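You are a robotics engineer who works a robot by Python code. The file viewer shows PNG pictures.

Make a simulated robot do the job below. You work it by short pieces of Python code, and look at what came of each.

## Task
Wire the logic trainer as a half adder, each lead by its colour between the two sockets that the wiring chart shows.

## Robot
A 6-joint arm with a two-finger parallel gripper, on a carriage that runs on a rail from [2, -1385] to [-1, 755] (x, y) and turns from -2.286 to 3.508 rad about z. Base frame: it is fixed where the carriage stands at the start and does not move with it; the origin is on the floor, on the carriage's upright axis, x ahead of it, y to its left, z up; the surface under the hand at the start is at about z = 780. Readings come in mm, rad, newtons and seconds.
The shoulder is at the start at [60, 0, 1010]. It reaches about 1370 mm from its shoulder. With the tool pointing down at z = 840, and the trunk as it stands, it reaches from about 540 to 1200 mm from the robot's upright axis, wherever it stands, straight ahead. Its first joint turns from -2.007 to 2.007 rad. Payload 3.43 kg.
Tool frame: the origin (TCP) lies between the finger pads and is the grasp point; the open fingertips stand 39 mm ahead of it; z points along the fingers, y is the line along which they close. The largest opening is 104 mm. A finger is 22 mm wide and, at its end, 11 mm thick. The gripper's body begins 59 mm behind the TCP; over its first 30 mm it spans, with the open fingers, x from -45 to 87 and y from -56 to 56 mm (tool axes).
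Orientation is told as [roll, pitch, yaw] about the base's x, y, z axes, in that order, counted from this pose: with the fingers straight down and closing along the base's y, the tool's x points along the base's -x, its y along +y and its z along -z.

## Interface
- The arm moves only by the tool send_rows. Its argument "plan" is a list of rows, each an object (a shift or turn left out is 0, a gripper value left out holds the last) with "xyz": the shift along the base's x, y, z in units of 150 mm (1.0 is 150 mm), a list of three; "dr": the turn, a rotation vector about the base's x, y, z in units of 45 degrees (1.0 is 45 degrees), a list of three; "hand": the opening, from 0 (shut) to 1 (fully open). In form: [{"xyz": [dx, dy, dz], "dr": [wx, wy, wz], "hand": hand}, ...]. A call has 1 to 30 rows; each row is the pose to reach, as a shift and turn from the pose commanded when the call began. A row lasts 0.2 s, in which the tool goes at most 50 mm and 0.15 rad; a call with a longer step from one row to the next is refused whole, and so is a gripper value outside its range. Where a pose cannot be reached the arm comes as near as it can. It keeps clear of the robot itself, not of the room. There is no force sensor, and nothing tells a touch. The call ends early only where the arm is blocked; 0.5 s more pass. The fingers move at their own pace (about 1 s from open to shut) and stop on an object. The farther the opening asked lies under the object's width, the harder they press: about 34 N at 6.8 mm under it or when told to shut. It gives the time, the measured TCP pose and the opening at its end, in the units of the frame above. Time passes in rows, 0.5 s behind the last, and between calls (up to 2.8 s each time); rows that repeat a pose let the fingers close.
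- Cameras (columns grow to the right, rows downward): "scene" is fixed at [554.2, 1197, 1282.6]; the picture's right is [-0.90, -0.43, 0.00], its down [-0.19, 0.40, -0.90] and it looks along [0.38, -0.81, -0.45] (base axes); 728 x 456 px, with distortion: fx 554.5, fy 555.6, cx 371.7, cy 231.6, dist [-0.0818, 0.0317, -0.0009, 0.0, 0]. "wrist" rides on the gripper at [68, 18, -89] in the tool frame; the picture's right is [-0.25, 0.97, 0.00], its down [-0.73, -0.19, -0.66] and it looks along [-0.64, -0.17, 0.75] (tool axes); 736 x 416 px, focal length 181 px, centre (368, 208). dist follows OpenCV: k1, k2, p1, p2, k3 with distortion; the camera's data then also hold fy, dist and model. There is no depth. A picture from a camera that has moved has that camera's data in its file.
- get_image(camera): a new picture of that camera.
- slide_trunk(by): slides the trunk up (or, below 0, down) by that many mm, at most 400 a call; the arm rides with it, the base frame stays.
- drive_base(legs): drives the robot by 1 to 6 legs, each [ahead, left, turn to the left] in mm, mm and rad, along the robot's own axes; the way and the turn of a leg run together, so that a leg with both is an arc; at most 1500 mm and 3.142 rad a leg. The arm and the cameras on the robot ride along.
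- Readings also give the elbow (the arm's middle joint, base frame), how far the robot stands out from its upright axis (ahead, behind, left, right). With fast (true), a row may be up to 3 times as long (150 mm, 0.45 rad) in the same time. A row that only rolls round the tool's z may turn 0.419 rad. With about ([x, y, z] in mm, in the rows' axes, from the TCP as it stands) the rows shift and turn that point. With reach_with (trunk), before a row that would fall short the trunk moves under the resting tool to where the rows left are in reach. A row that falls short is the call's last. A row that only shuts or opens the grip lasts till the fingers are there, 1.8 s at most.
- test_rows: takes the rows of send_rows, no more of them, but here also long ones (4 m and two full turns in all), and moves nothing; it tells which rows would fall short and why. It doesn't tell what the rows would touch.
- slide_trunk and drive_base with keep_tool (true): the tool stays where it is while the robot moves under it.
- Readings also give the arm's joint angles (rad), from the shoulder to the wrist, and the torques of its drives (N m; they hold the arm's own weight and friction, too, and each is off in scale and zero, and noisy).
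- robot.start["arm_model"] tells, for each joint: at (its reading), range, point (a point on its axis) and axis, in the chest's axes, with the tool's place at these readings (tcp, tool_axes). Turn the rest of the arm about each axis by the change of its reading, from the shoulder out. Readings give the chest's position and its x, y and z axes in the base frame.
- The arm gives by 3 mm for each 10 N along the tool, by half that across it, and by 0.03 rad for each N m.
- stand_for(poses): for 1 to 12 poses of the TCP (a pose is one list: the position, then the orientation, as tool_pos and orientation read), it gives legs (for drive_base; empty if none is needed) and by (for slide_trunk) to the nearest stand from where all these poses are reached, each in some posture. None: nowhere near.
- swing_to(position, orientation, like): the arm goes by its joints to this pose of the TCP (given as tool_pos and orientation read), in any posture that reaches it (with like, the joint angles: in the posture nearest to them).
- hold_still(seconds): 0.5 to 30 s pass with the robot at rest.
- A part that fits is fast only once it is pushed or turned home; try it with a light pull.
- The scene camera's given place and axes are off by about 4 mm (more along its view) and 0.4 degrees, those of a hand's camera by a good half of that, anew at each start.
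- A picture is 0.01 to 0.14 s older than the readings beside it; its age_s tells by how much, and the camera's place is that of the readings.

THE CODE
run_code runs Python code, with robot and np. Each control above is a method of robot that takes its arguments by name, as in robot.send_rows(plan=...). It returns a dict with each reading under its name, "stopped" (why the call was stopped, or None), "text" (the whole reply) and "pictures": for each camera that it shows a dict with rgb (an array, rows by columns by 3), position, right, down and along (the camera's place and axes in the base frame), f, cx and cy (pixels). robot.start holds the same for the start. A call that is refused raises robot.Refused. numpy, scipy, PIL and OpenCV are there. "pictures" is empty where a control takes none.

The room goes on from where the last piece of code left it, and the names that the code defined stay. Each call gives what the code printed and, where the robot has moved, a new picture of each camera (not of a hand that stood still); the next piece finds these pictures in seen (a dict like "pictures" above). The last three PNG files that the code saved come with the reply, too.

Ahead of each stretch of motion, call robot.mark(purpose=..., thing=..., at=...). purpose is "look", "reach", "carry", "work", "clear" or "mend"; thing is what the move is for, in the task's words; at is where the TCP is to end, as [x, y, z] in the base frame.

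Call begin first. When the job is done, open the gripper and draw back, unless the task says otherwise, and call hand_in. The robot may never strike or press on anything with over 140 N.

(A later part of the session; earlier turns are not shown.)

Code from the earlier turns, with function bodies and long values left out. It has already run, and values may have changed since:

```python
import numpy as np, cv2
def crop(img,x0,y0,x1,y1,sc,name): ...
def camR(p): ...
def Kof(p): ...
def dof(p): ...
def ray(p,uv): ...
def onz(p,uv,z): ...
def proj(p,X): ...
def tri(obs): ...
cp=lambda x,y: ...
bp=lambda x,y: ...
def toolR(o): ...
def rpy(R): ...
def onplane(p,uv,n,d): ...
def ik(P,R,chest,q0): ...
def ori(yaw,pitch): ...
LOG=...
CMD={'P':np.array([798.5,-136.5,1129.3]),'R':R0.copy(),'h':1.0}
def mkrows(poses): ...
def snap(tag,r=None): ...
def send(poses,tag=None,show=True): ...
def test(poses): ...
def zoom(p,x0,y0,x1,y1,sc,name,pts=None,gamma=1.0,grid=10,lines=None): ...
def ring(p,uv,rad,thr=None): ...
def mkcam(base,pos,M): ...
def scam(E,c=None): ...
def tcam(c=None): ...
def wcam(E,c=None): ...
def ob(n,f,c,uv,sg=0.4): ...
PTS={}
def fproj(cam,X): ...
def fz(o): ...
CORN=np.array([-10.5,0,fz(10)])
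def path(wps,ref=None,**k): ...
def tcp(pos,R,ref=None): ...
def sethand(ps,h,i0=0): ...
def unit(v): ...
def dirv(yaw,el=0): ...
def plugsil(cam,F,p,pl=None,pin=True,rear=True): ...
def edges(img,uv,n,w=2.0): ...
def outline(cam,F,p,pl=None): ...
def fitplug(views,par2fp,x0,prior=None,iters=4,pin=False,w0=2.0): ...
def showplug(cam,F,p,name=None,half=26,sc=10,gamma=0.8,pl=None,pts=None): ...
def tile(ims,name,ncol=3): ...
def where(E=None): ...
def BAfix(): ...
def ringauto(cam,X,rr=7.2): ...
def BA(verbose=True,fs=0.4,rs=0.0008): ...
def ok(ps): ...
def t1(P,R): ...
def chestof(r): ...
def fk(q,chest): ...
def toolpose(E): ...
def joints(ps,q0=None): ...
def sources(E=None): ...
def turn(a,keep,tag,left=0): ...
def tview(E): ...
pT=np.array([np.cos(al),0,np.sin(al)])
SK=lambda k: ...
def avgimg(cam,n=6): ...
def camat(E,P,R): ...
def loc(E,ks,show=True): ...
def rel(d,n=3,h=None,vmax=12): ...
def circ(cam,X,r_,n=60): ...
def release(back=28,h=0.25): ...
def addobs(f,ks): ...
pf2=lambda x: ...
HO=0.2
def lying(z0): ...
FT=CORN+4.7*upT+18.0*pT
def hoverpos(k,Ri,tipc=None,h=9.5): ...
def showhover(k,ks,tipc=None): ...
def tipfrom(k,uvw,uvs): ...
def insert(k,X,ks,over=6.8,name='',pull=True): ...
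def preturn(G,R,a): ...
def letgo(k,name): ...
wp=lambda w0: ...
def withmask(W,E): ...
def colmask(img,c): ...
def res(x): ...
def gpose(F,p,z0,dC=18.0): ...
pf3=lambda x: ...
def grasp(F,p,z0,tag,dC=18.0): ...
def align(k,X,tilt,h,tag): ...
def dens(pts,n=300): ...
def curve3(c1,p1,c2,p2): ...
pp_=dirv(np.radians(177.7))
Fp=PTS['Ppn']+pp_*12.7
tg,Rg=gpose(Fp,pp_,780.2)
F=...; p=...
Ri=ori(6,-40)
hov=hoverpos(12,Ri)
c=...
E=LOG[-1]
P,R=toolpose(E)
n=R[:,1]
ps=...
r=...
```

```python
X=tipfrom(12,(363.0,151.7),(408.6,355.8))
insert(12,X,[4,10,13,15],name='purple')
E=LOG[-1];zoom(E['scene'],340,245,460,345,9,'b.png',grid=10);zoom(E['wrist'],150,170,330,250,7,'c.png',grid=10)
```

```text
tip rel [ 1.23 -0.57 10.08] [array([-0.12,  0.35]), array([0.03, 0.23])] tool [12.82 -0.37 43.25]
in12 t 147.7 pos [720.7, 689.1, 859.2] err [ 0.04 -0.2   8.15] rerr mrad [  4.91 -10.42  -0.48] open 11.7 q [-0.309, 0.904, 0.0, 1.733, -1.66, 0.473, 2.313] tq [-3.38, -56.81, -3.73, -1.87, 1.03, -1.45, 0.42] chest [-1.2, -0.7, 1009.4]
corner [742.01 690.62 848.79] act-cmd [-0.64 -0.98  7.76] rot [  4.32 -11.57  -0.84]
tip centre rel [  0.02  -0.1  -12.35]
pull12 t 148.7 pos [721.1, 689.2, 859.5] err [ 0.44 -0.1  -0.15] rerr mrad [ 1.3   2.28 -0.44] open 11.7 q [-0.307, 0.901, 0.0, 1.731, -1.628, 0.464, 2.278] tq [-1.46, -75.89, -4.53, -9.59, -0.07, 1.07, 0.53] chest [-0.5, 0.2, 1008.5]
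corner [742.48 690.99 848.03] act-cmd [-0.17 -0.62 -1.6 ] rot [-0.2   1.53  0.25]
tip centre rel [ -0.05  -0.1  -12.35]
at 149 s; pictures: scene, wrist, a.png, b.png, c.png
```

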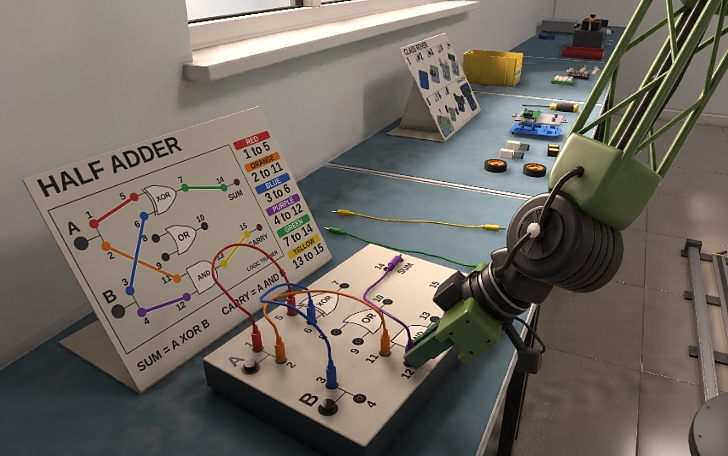

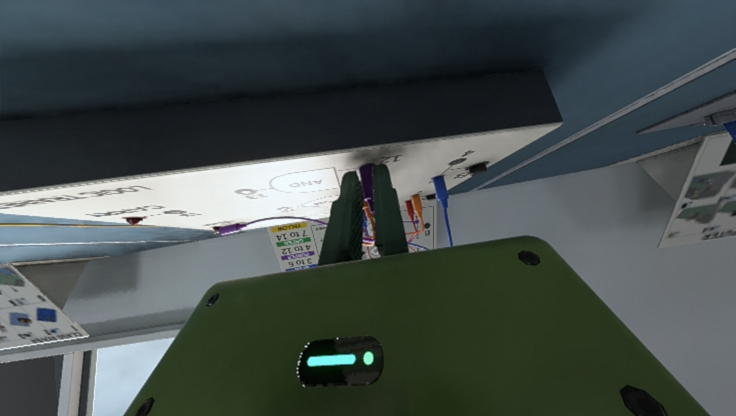

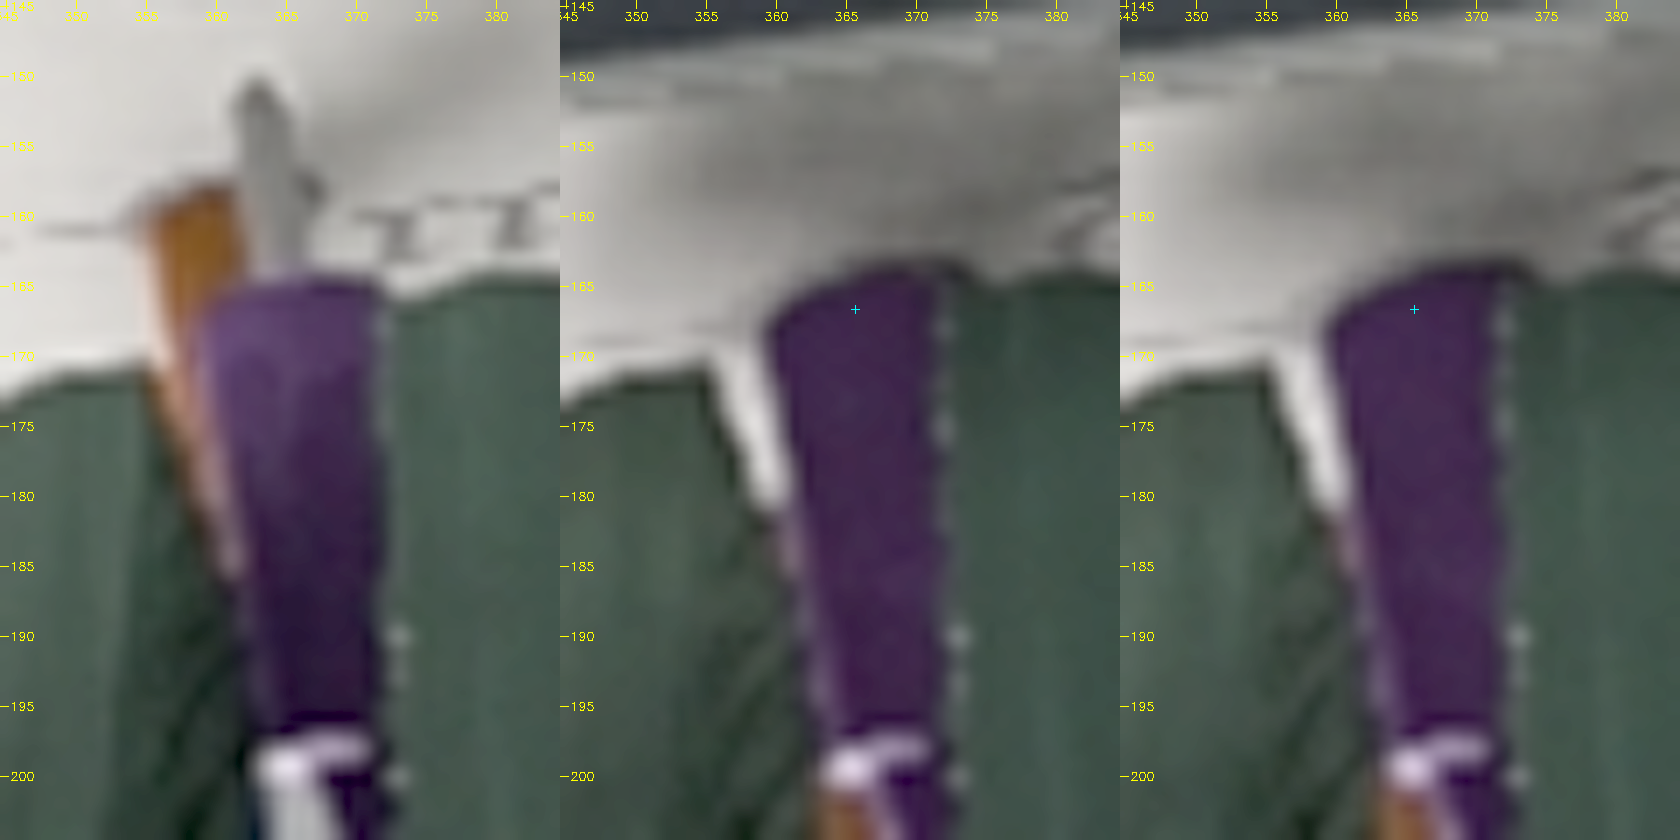

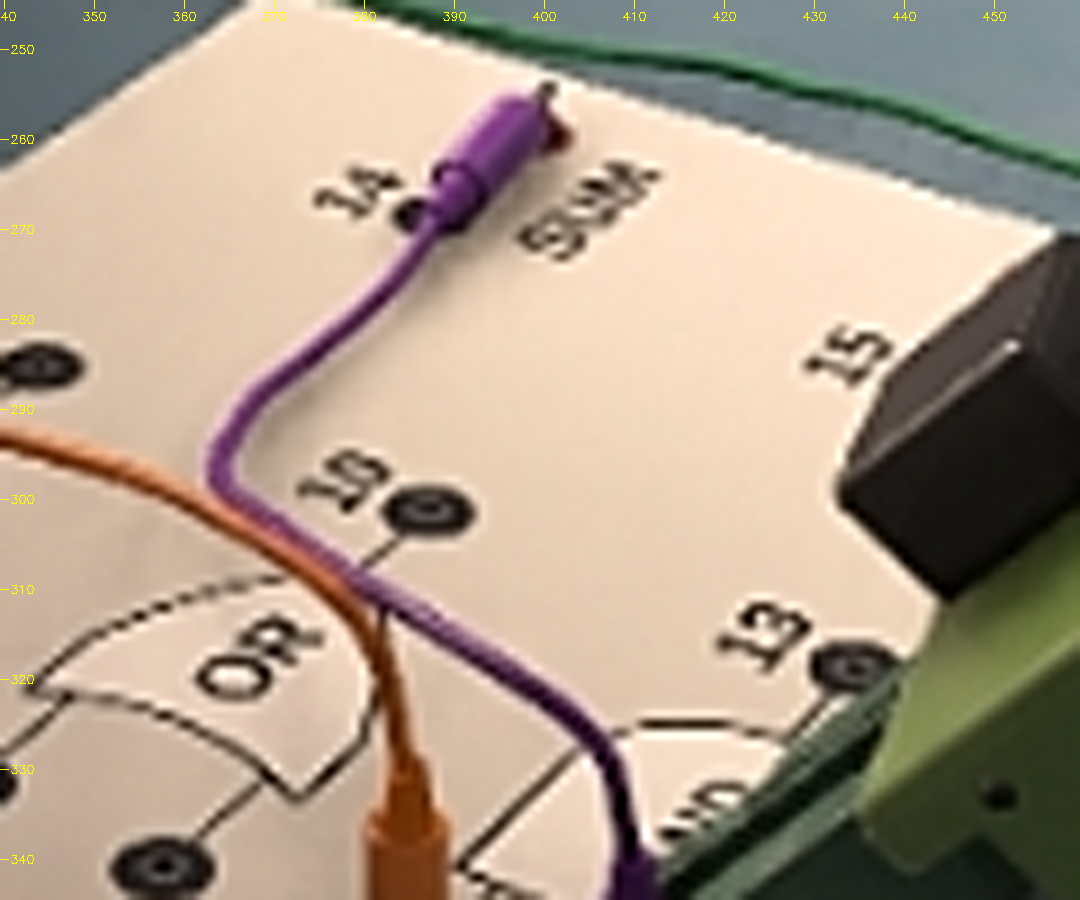

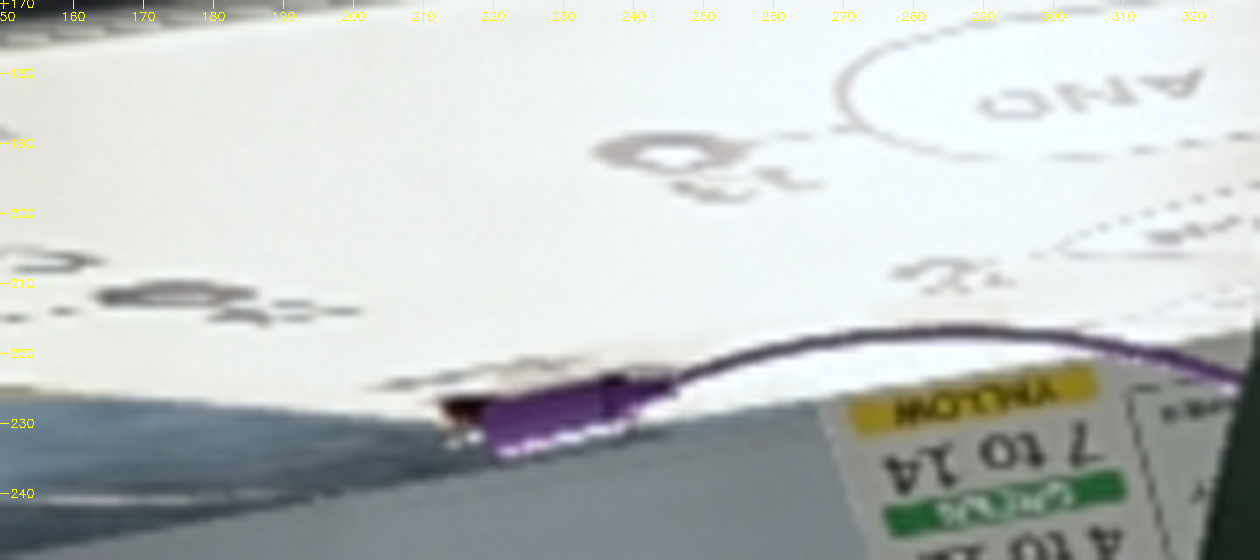

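```python
def fresh():
    E0=LOG[-1];E=dict(E0);E['scene']=robot.get_image(camera='scene')['pictures']['scene'];E['wrist']=robot.get_image(camera='wrist')['pictures']['wrist'];return E
E=fresh();W=camat(E,*E['pose']);Sc=scam(E)
a,rs=tri([(W,np.array([220,231.])),(Sc,np.array([397,258.]))]);b,rs2=tri([(W,np.array([237,227.5])),(Sc,np.array([390.5,266.]))]);print(a,rs,b,rs2,np.linalg.norm(a-b))
print('LED',onz(Sc,(399.3,259.5),831))
d=unit(a-b);x0=np.r_[a,np.arctan2(d[1],d[0]),np.arcsin(d[2])]
x,er=fitplug([W,Sc],pf3,x0,w0=1.5);F,p,_=pf3(x);print(F,np.degrees(x[3:]),er)
tile([showplug(W,F,p,half=22,sc=14),showplug(Sc,F,p,half=18,sc=17)],'a.png')
```

```text
[850.81 461.43 837.09] [array([ 0.62, -0.52]), array([ 0.39, -0.47])] [850.78 488.2  836.34] [array([ 0.73, -0.69]), array([ 0.47, -0.65])] 26.778216612353713
LED [849.45 456.11 831.  ]
[849.46 463.36 836.73] [-95.28   3.53] 0.5104109092464679
at 149 s; pictures: a.png
```

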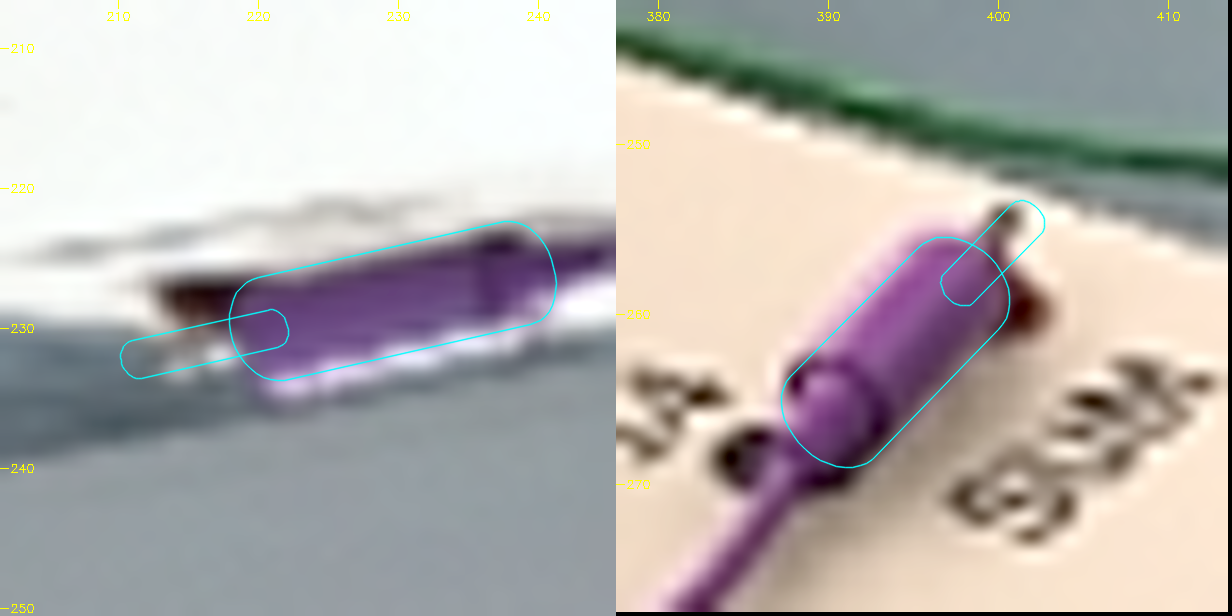

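```python
F=np.array([850,464,837.8]);p=dirv(np.radians(267),np.radians(4))
tg,Rg=gpose(F,p,830.1);print(tg)
c=CMD['P']+CMD['R']@CORN
ps=sethand(path([(c-CMD['R'][:,2]*38,CMD['R'].copy(),HO),([730,630,915],ori(12,-18),HO),([800,520,910],ori(55,22),HO),(tg+[0,2,24],Rg,HO)],vmax=38),HO);joints(ps)
if ok(ps):
    letgo(12,'purple')
    robot.mark(purpose='reach',thing='purple lead, second plug',at=tcp(tg,Rg))
    send(ps,'hovP2');where();E=LOG[-1];P,R=loc(E,[10,13,15,7])
    W=withmask(camat(E,P,R),E);Sc=scam(E)
    tile([showplug(W,F,p,half=35,sc=10),showplug(Sc,F,p,half=25,sc=14)],'b.png')
```

```text
[850.92 481.6  831.86]
n 25 max step [0.04 0.03 0.06 0.41 0.11 0.46] q6 0.36 1.61 q1 -0.324 -0.037 end [-0.1   1.13  1.12 -0.66  1.61 -0.62]
hovP2 t 155.2 pos [851.1, 495.3, 876.7] err [-0.43  0.17 -0.52] rerr mrad [-0.64 -2.32  2.8 ] open 20.4 q [-0.096, 1.134, 0.0, 1.124, -0.658, 1.609, -0.621] tq [-1.32, -84.85, -5.22, -10.45, -0.1, 1.2, 0.35] chest [-0.6, 0.1, 1008.9]
corner [850.83 483.45 855.03] act-cmd [-0.09 -0.16 -0.82] rot [-0.8  -1.18  2.65]
  S 15 [494.31 196.01] [0.39 0.84] 0.05 7.3 True
  loc corr [-0.07  0.    0.15] [ 0.05 -0.67  0.04] cost 0.7
at 155 s; pictures: scene, wrist, b.png
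```

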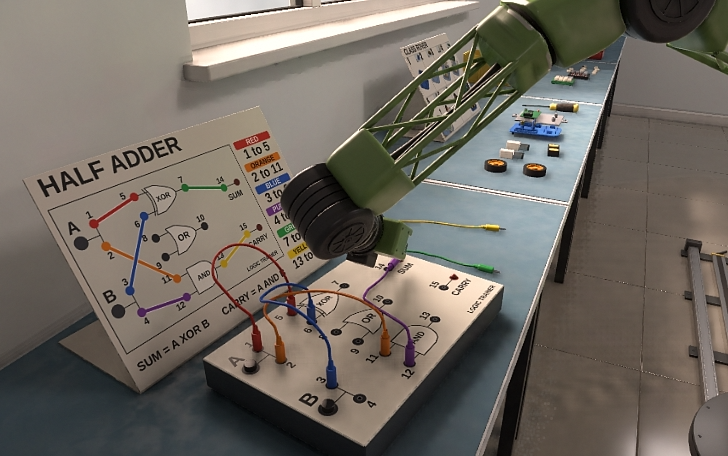

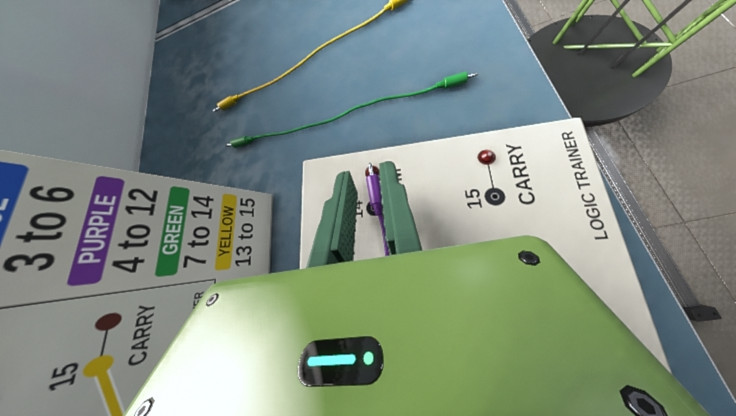

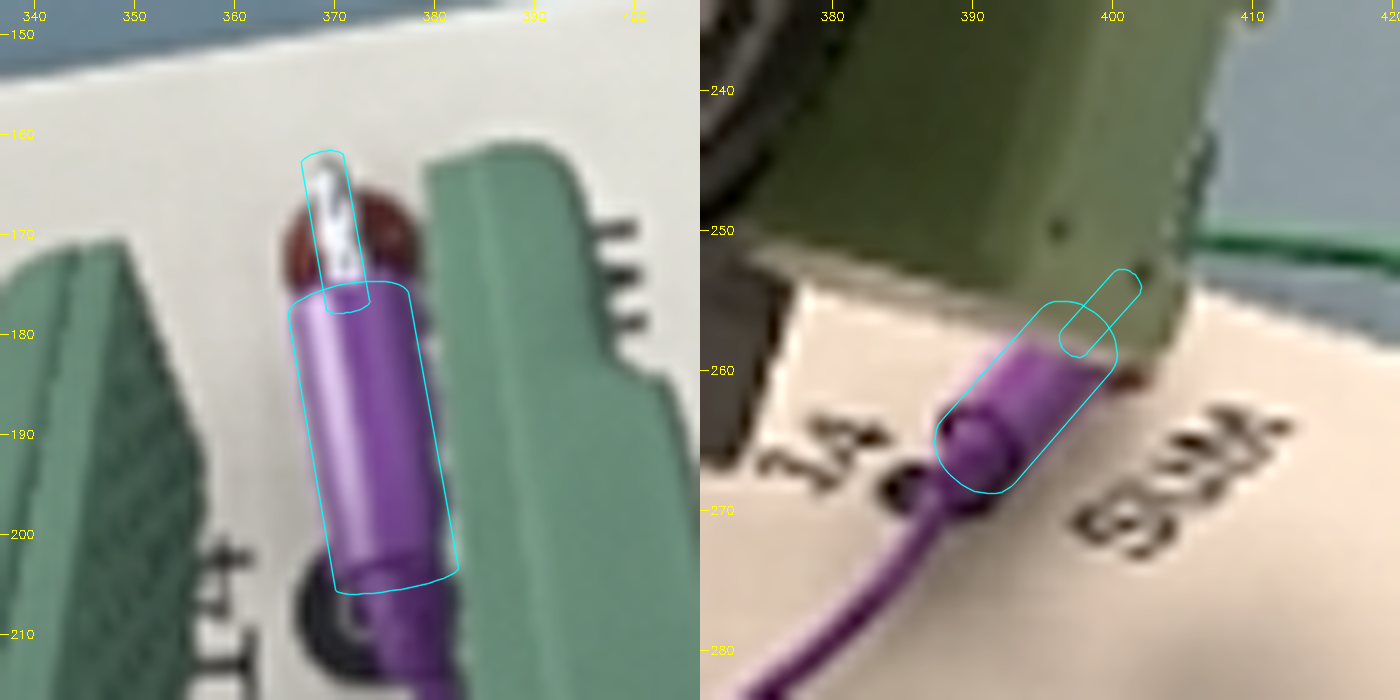

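```python
F=np.array([850,463.8,837.3]);p=dirv(np.radians(267),np.radians(4))
r=grasp(F,p,830.1,'gripP2');E=LOG[-1]
showplug(tview(E),FT,pT,'c.png',half=28,sc=11)
Ri=ori(8,-40);hov=hoverpos(4,Ri)
if 10<r['opening']<13.5:
    c=CMD['P']+CMD['R']@CORN
    robot.mark(purpose='carry',thing='purple lead, second plug to socket 4',at=tcp(hov-[0,0,22],Ri))
    ps=path([(c+[-5,14,38],ori(83,49),0),([790,590,970],ori(50,18),0),([757,700,1020],ori(20,-10),0),([764,768,945],ori(8,-33),0),(hov+[-1,0,16],ori(8,-40),0),(hov,Ri,0)],vmax=36)
    joints(ps)
    if ok(ps):
        r=send(ps,'hovS4');where();showhover(4,[4,7,8,9,10,13,15])
```

```text
gripP2 t 157.1 pos [850.8, 493.6, 853.8] err [-0.76 -0.16  0.29] rerr mrad [-0.58 -1.15  1.18] open 11.8 q [-0.096, 1.157, 0.0, 1.126, -0.658, 1.59, -0.607] tq [-0.92, -84.9, -2.83, -9.14, -0.14, 1.39, 0.42] chest [-0.6, 0.1, 1008.9]
corner [850.33 482.53 831.54] act-cmd [-0.63  0.3  -0.6 ] rot [-0.85 -1.09  2.56]
target [850.92 481.4  831.36] off [-0.04 -0.83 -0.79]
n 25 max step [0.03 0.03 0.03 0.25 0.11 0.3 ] q6 0.48 1.6 q1 -0.335 -0.081 end [-0.33  0.95  1.51 -1.3   0.48  1.91]
hovS4 t 162.5 pos [751.5, 769.5, 881.8] err [ 0.57 -0.11  1.27] rerr mrad [ 3.15 -0.44 -3.05] open 11.8 q [-0.335, 0.949, 0.0, 1.513, -1.306, 0.478, 1.913] tq [-0.28, -78.45, -3.45, -10.52, -0.37, 0.68, 0.12] chest [-0.6, 0.2, 1008.9]
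corner [772.54 772.47 870.82] act-cmd [-0.29 -0.22  0.31] rot [ 2.72  0.09 -2.5 ]
  S 4 [361.52 140.41] [ 0.15 -0.91] 0.05 7.5 True
  S 7 [238.81 209.94] [ 2.32 -0.47] 0.11 10.95 False
  S 8 [291.08 189.75] [-0.12 -0.62] 0.16 7.35 True
  S 9 [279.97 180.32] [-0.58 -0.67] 0.08 7.72 True
  S 10 [192.33 197.63] [-0.66 -0.63] 0.11 7.39 True
  S 13 [ 95.08 170.1 ] [-1.26 -1.16] 0.07 7.52 True
  S 15 [ 25.67 196.68] [-1.07 -1.06] 0.06 7.3 True
  loc corr [-0.73 -0.16 -0.05] [ 0.59 -0.03  0.47] cost 3.6
nominal tip rel [ 0.3  -0.19 10.28] px w [363.2  152.42] px s [358.97 391.11] axis [ 0.  0. -1.]
at 163 s; pictures: scene, wrist, c.png, a.png, b.png
```

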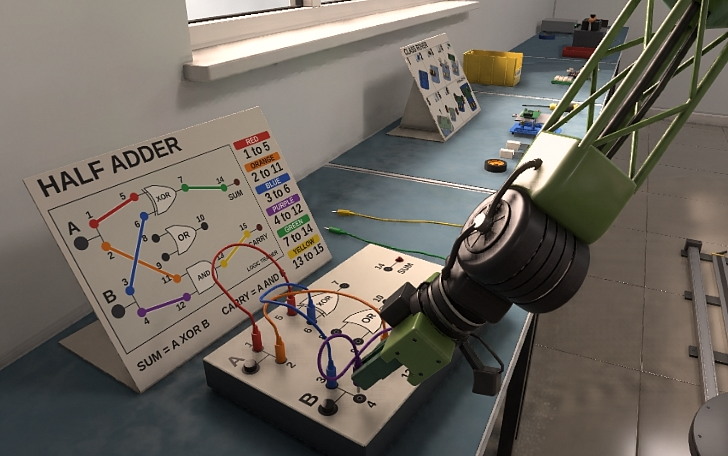

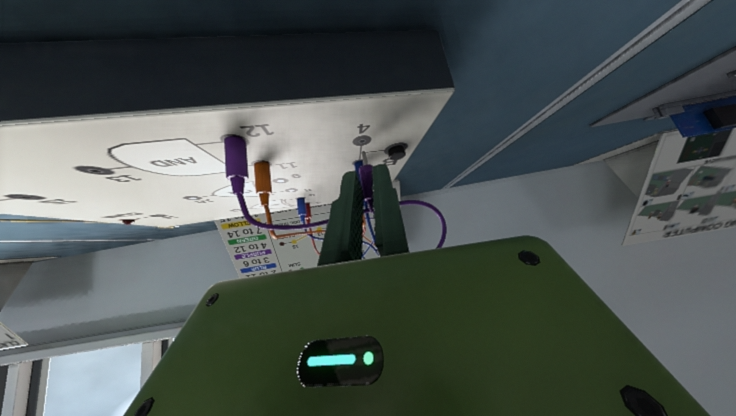

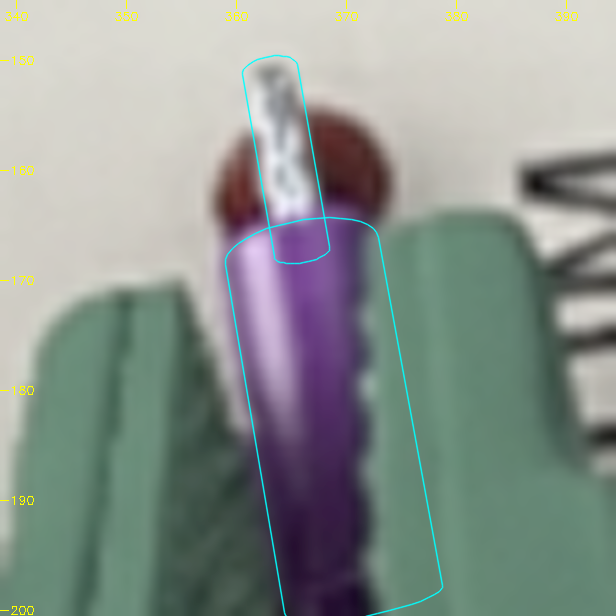

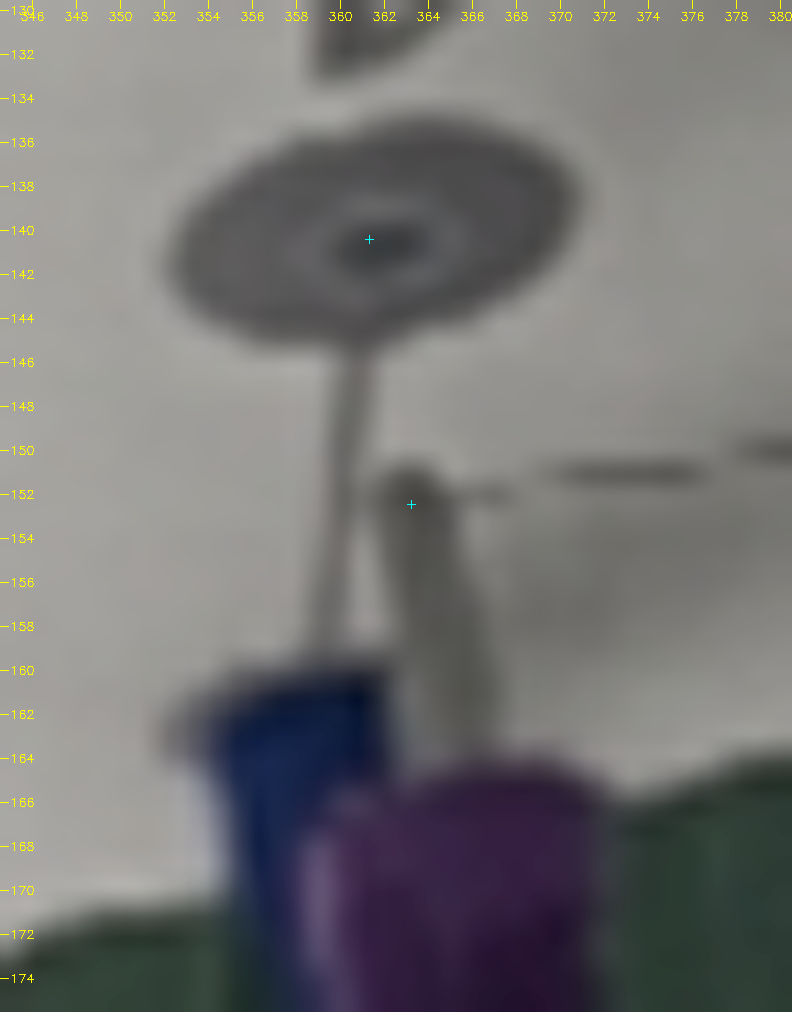

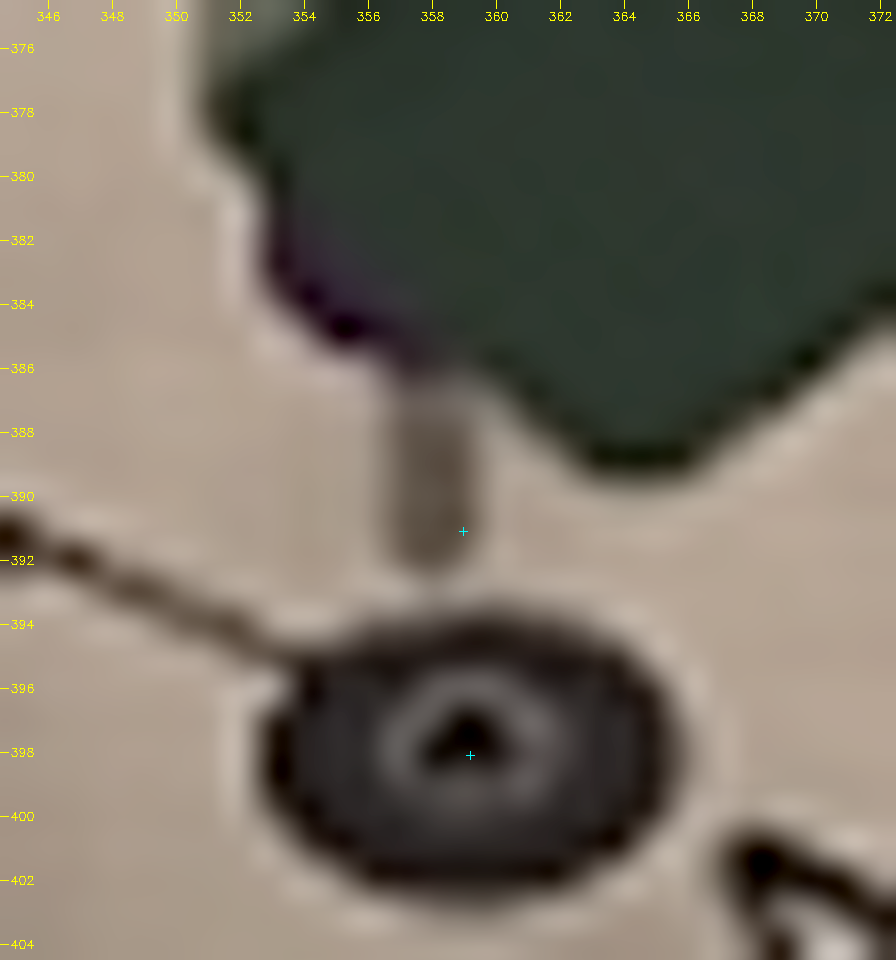

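```python
X=tipfrom(4,(363.25,152.3),(358.0,391.1))
insert(4,X,[8,9,10,13,15],name='purple')
E=LOG[-1];zoom(E['scene'],240,270,440,430,6,'b.png',grid=20);zoom(E['wrist'],200,120,480,280,5,'c.png',grid=20)
```

```text
tip rel [ 1.51 -0.21  9.7 ] [array([-0.07,  0.16]), array([0.01, 0.12])] tool [12.11 -0.34 44.01]
in4 t 164.1 pos [749.3, 769.6, 859.3] err [-0.13 -0.22  7.87] rerr mrad [ 5.12 -9.26 -3.39] open 11.7 q [-0.339, 0.974, 0.0, 1.52, -1.386, 0.476, 2.0] tq [-1.1, -60.14, -4.21, -3.08, 1.15, -0.54, 0.22] chest [-0.7, 0.3, 1011.1]
corner [770.39 773.24 849.23] act-cmd [-0.94  0.34  7.82] rot [  5.28 -10.7   -1.52]
tip centre rel [ -0.44   0.49 -12.  ]
pull4 t 164.9 pos [749.6, 769.7, 859.5] err [ 0.17 -0.12 -0.53] rerr mrad [ 0.88 -0.75 -2.98] open 11.7 q [-0.337, 0.97, 0.0, 1.518, -1.356, 0.475, 1.97] tq [-1.1, -81.32, -3.93, -10.93, -0.06, 0.83, 0.63] chest [-0.6, -0.6, 1010.6]
corner [770.92 772.29 849.71] act-cmd [-0.4  -0.61 -0.29] rot [ 0.76 -0.54 -1.86]
tip centre rel [ -0.12  -0.01 -12.19]
at 165 s; pictures: scene, wrist, a.png, b.png, c.png
```

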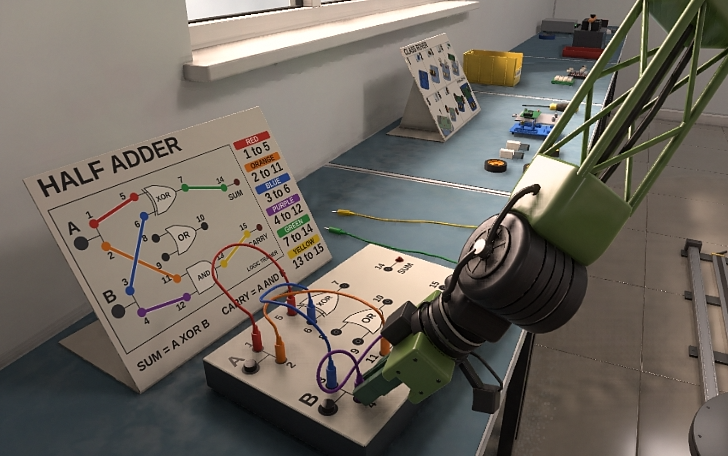

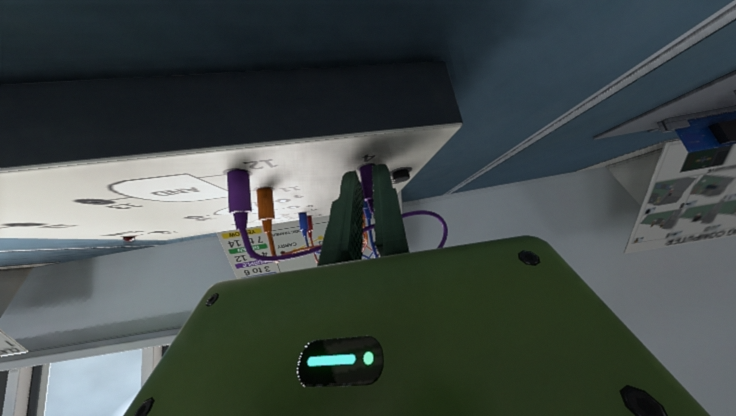

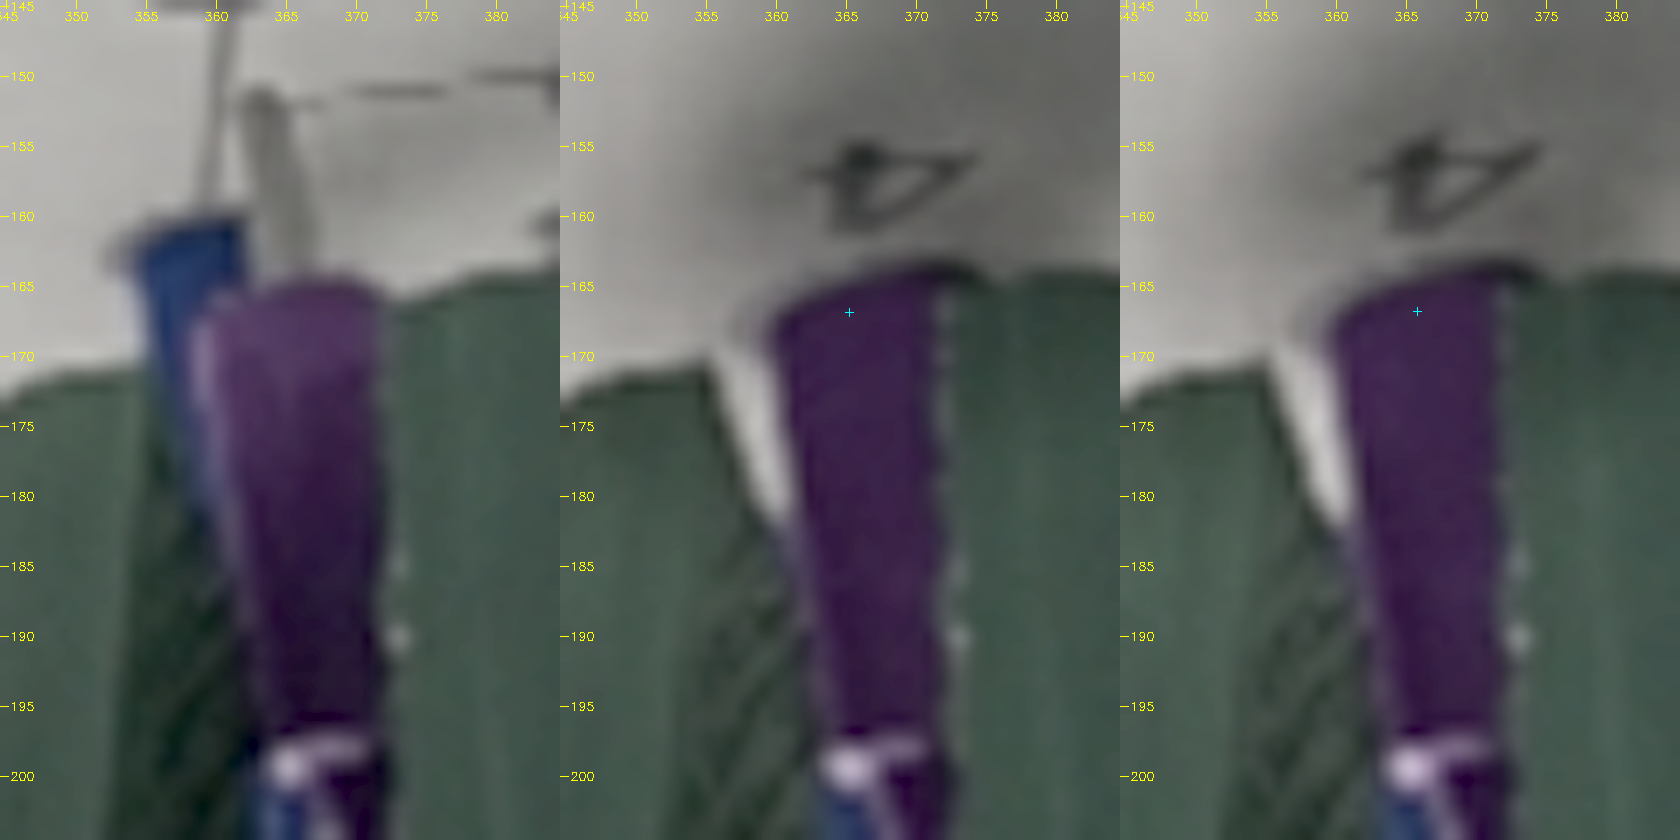

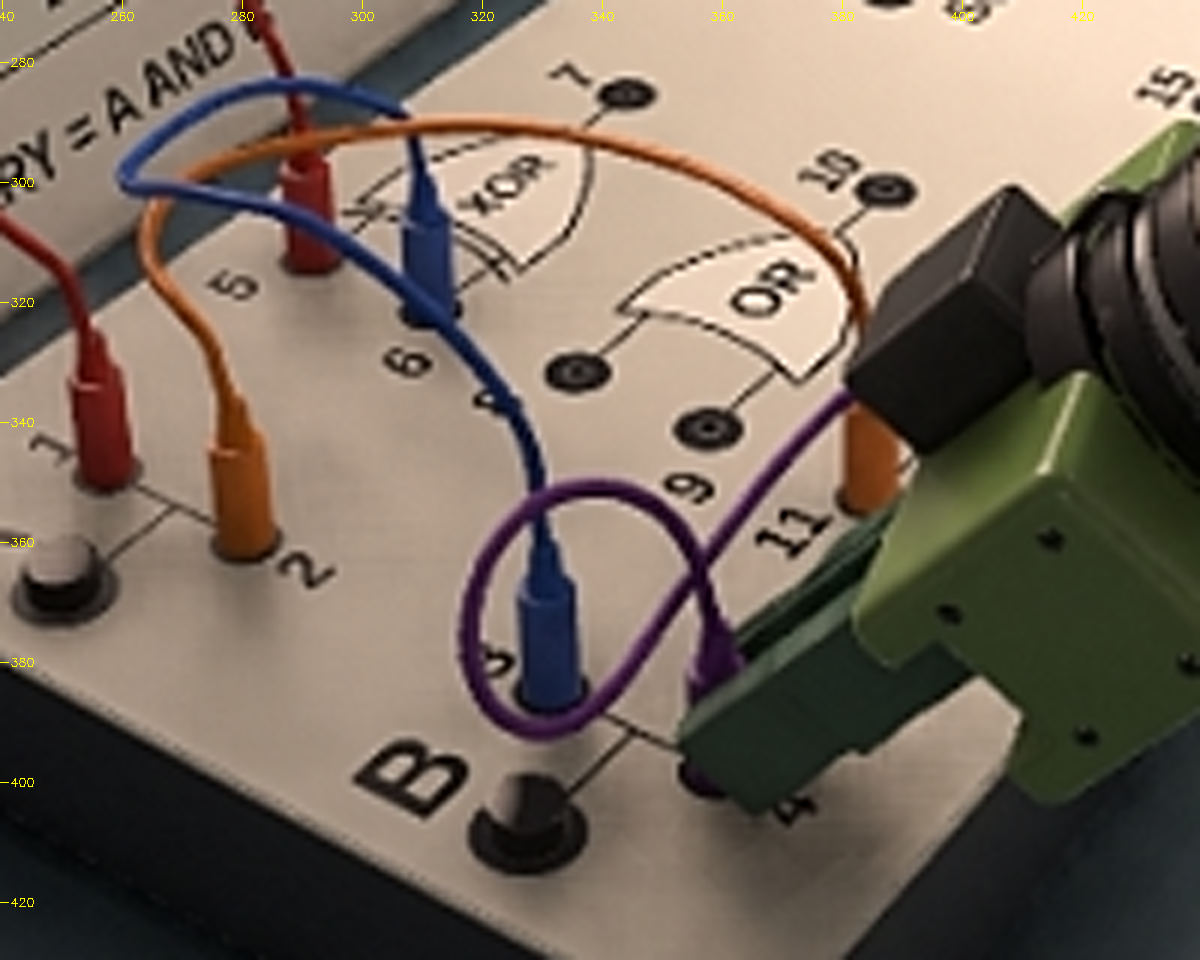

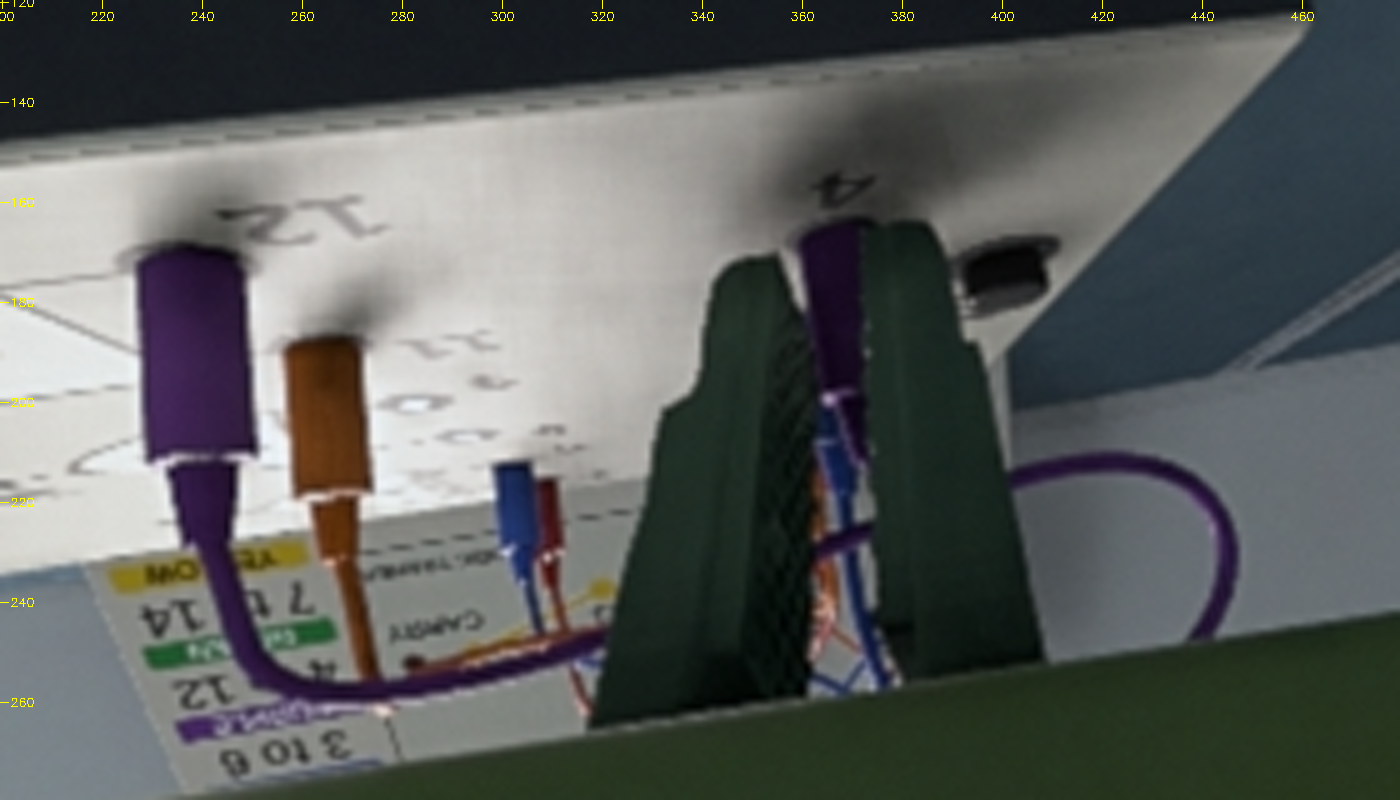

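```python
pg=dirv(np.radians(176));Fg=PTS['Pgn']+pg*12.7;Fg[2]=785.7;print(Fg)
tg,Rg=gpose(Fg,pg,780.2)
c=CMD['P']+CMD['R']@CORN
ps=sethand(path([(c-CMD['R'][:,2]*40,CMD['R'].copy(),HO),([725,735,935],ori(6,-28),HO),([712,590,940],ori(2,0),HO),([722,420,895],ori(-2,32),HO),(tg+[2,1,26],Rg,HO)],vmax=42),HO);joints(ps)
if ok(ps):
    letgo(4,'purple')
    robot.mark(purpose='reach',thing='green lead, first plug',at=tcp(tg,Rg))
    send(ps,'hovG1');where();E=LOG[-1];W=withmask(wcam(E),E)
    pf=lying(780.2);x,er=fitplug([W],pf,[Fg[0],Fg[1],np.radians(176),0],prior=lambda x:[x[3]/0.002,(x[2]-np.radians(176))/0.02],w0=2.5);F,p,_=pf(x);print(F,np.degrees(x[2:]),er)
    showplug(W,F,p,'a.png',half=35,sc=10);zoom(E['scene'],200,225,480,425,5,'b.png',grid=20)
```

```text
[715.5  346.67 785.7 ]
n 19 max step [0.06 0.05 0.03 0.33 0.1  0.31] q6 0.48 1.43 q1 -0.356 0.232 end [0.23 1.03 1.52 0.31 1.43 0.23]
hovG1 t 169.8 pos [745.2, 345.4, 829.4] err [-0.26 -0.31  0.18] rerr mrad [-2.11 -2.53  4.11] open 20.4 q [0.232, 1.031, 0.0, 1.522, 0.311, 1.426, 0.225] tq [-0.62, -78.34, -3.95, -7.71, 0.37, 1.47, 0.49] chest [-0.7, -0.7, 1010.9]
corner [734.87 345.33 807.83] act-cmd [-0.59 -1.08  0.73] rot [-0.49 -1.81  2.25]
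[715.63 346.12 785.7 ] [175.93   0.  ] 0.07064087304590531
at 170 s; pictures: scene, wrist, a.png, b.png
```

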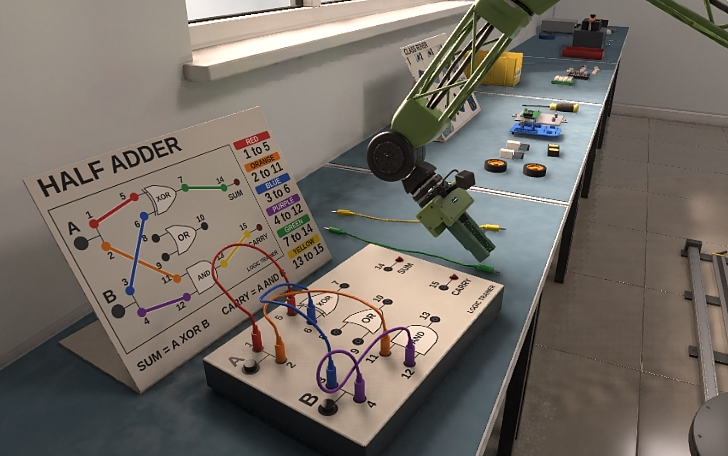

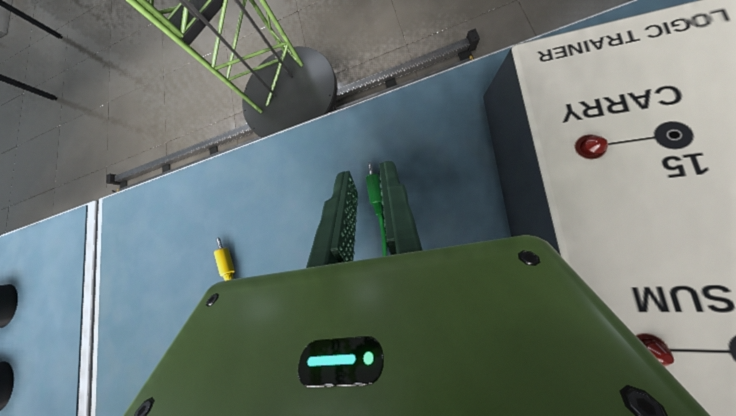

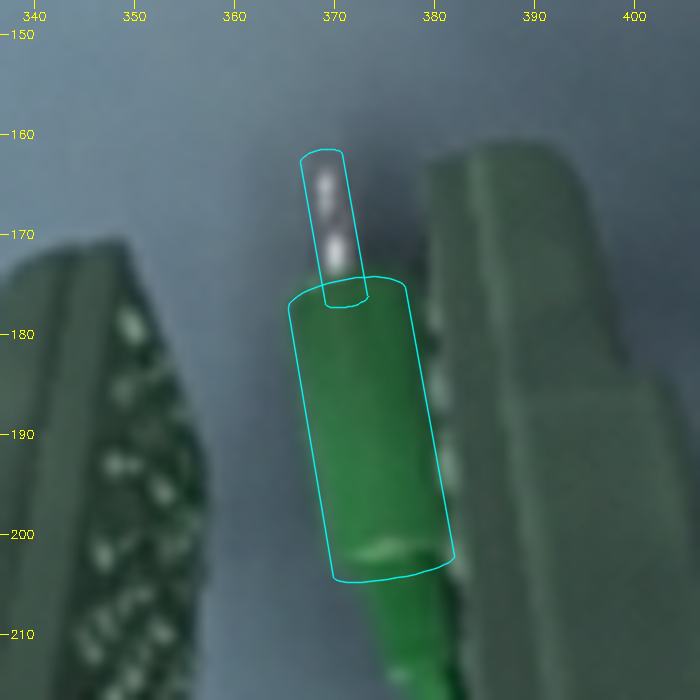

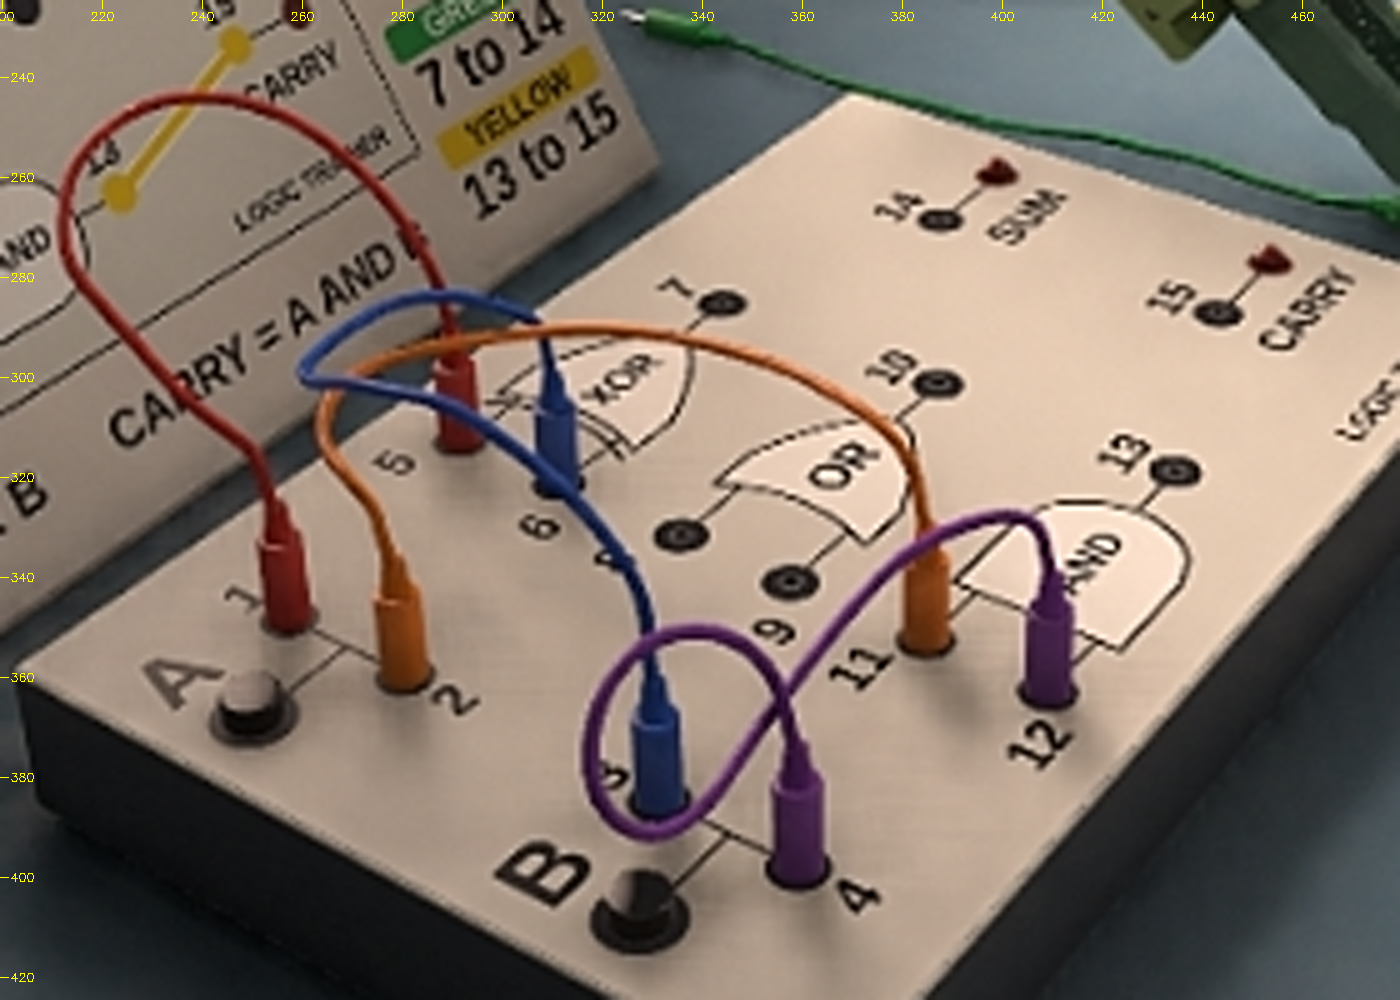

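```python
r=grasp(F,p,780.2,'gripG1');E=LOG[-1]
showplug(tview(E),FT,pT,'c.png',half=28,sc=11)
Ri=ori(-4,-40);hov=hoverpos(14,Ri)
if 10<r['opening']<13.5:
    c=CMD['P']+CMD['R']@CORN
    robot.mark(purpose='carry',thing='green lead, first plug to socket 14',at=tcp(hov-[0,0,22],Ri))
    ps=path([(c+[4,-1,45],CMD['R'].copy(),0),([755,325,975],ori(-4,32),0),([738,290,1060],ori(-4,17),0),([700,265,1080],ori(-4,11),0)],vmax=34,ramp=0.3)
    joints(ps)
    if ok(ps):
        send(ps,'hangG');E=LOG[-1];P,R=toolpose(E)
        zoom(E['scene'],400,40,640,330,3.5,'b.png',grid=20)
```

```text
gripG1 t 171.8 pos [743.9, 345.5, 803.6] err [-0.27  0.3   1.11] rerr mrad [-0.69 -0.62  2.85] open 11.7 q [0.232, 1.061, 0.0, 1.52, 0.312, 1.398, 0.215] tq [-1.63, -78.15, -4.01, -6.4, 0.77, 1.43, 0.33] chest [-0.7, -0.7, 1010.9]
corner [733.95 345.37 780.85] act-cmd [-0.23 -0.54  0.48] rot [ 0.05 -2.    3.37]
target [733.59 344.84 781.1 ] off [-0.59 -1.08  0.73]
n 15 max step [0.   0.07 0.06 0.03 0.07 0.01] q6 0.98 1.46 q1 0.232 0.245 end [0.24 0.48 1.86 0.09 0.98 0.34]
hangG t 175.3 pos [691.8, 265.6, 1103.9] err [-2.09  0.17  0.41] rerr mrad [-3.92  0.29 -2.42] open 12.3 q [0.244, 0.478, 0.0, 1.864, 0.087, 0.979, 0.342] tq [-0.43, -53.44, -4.34, -12.97, 0.36, 1.09, 0.19] chest [-0.7, -0.6, 1010.9]
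at 175 s; pictures: scene, wrist, c.png, b.png
```

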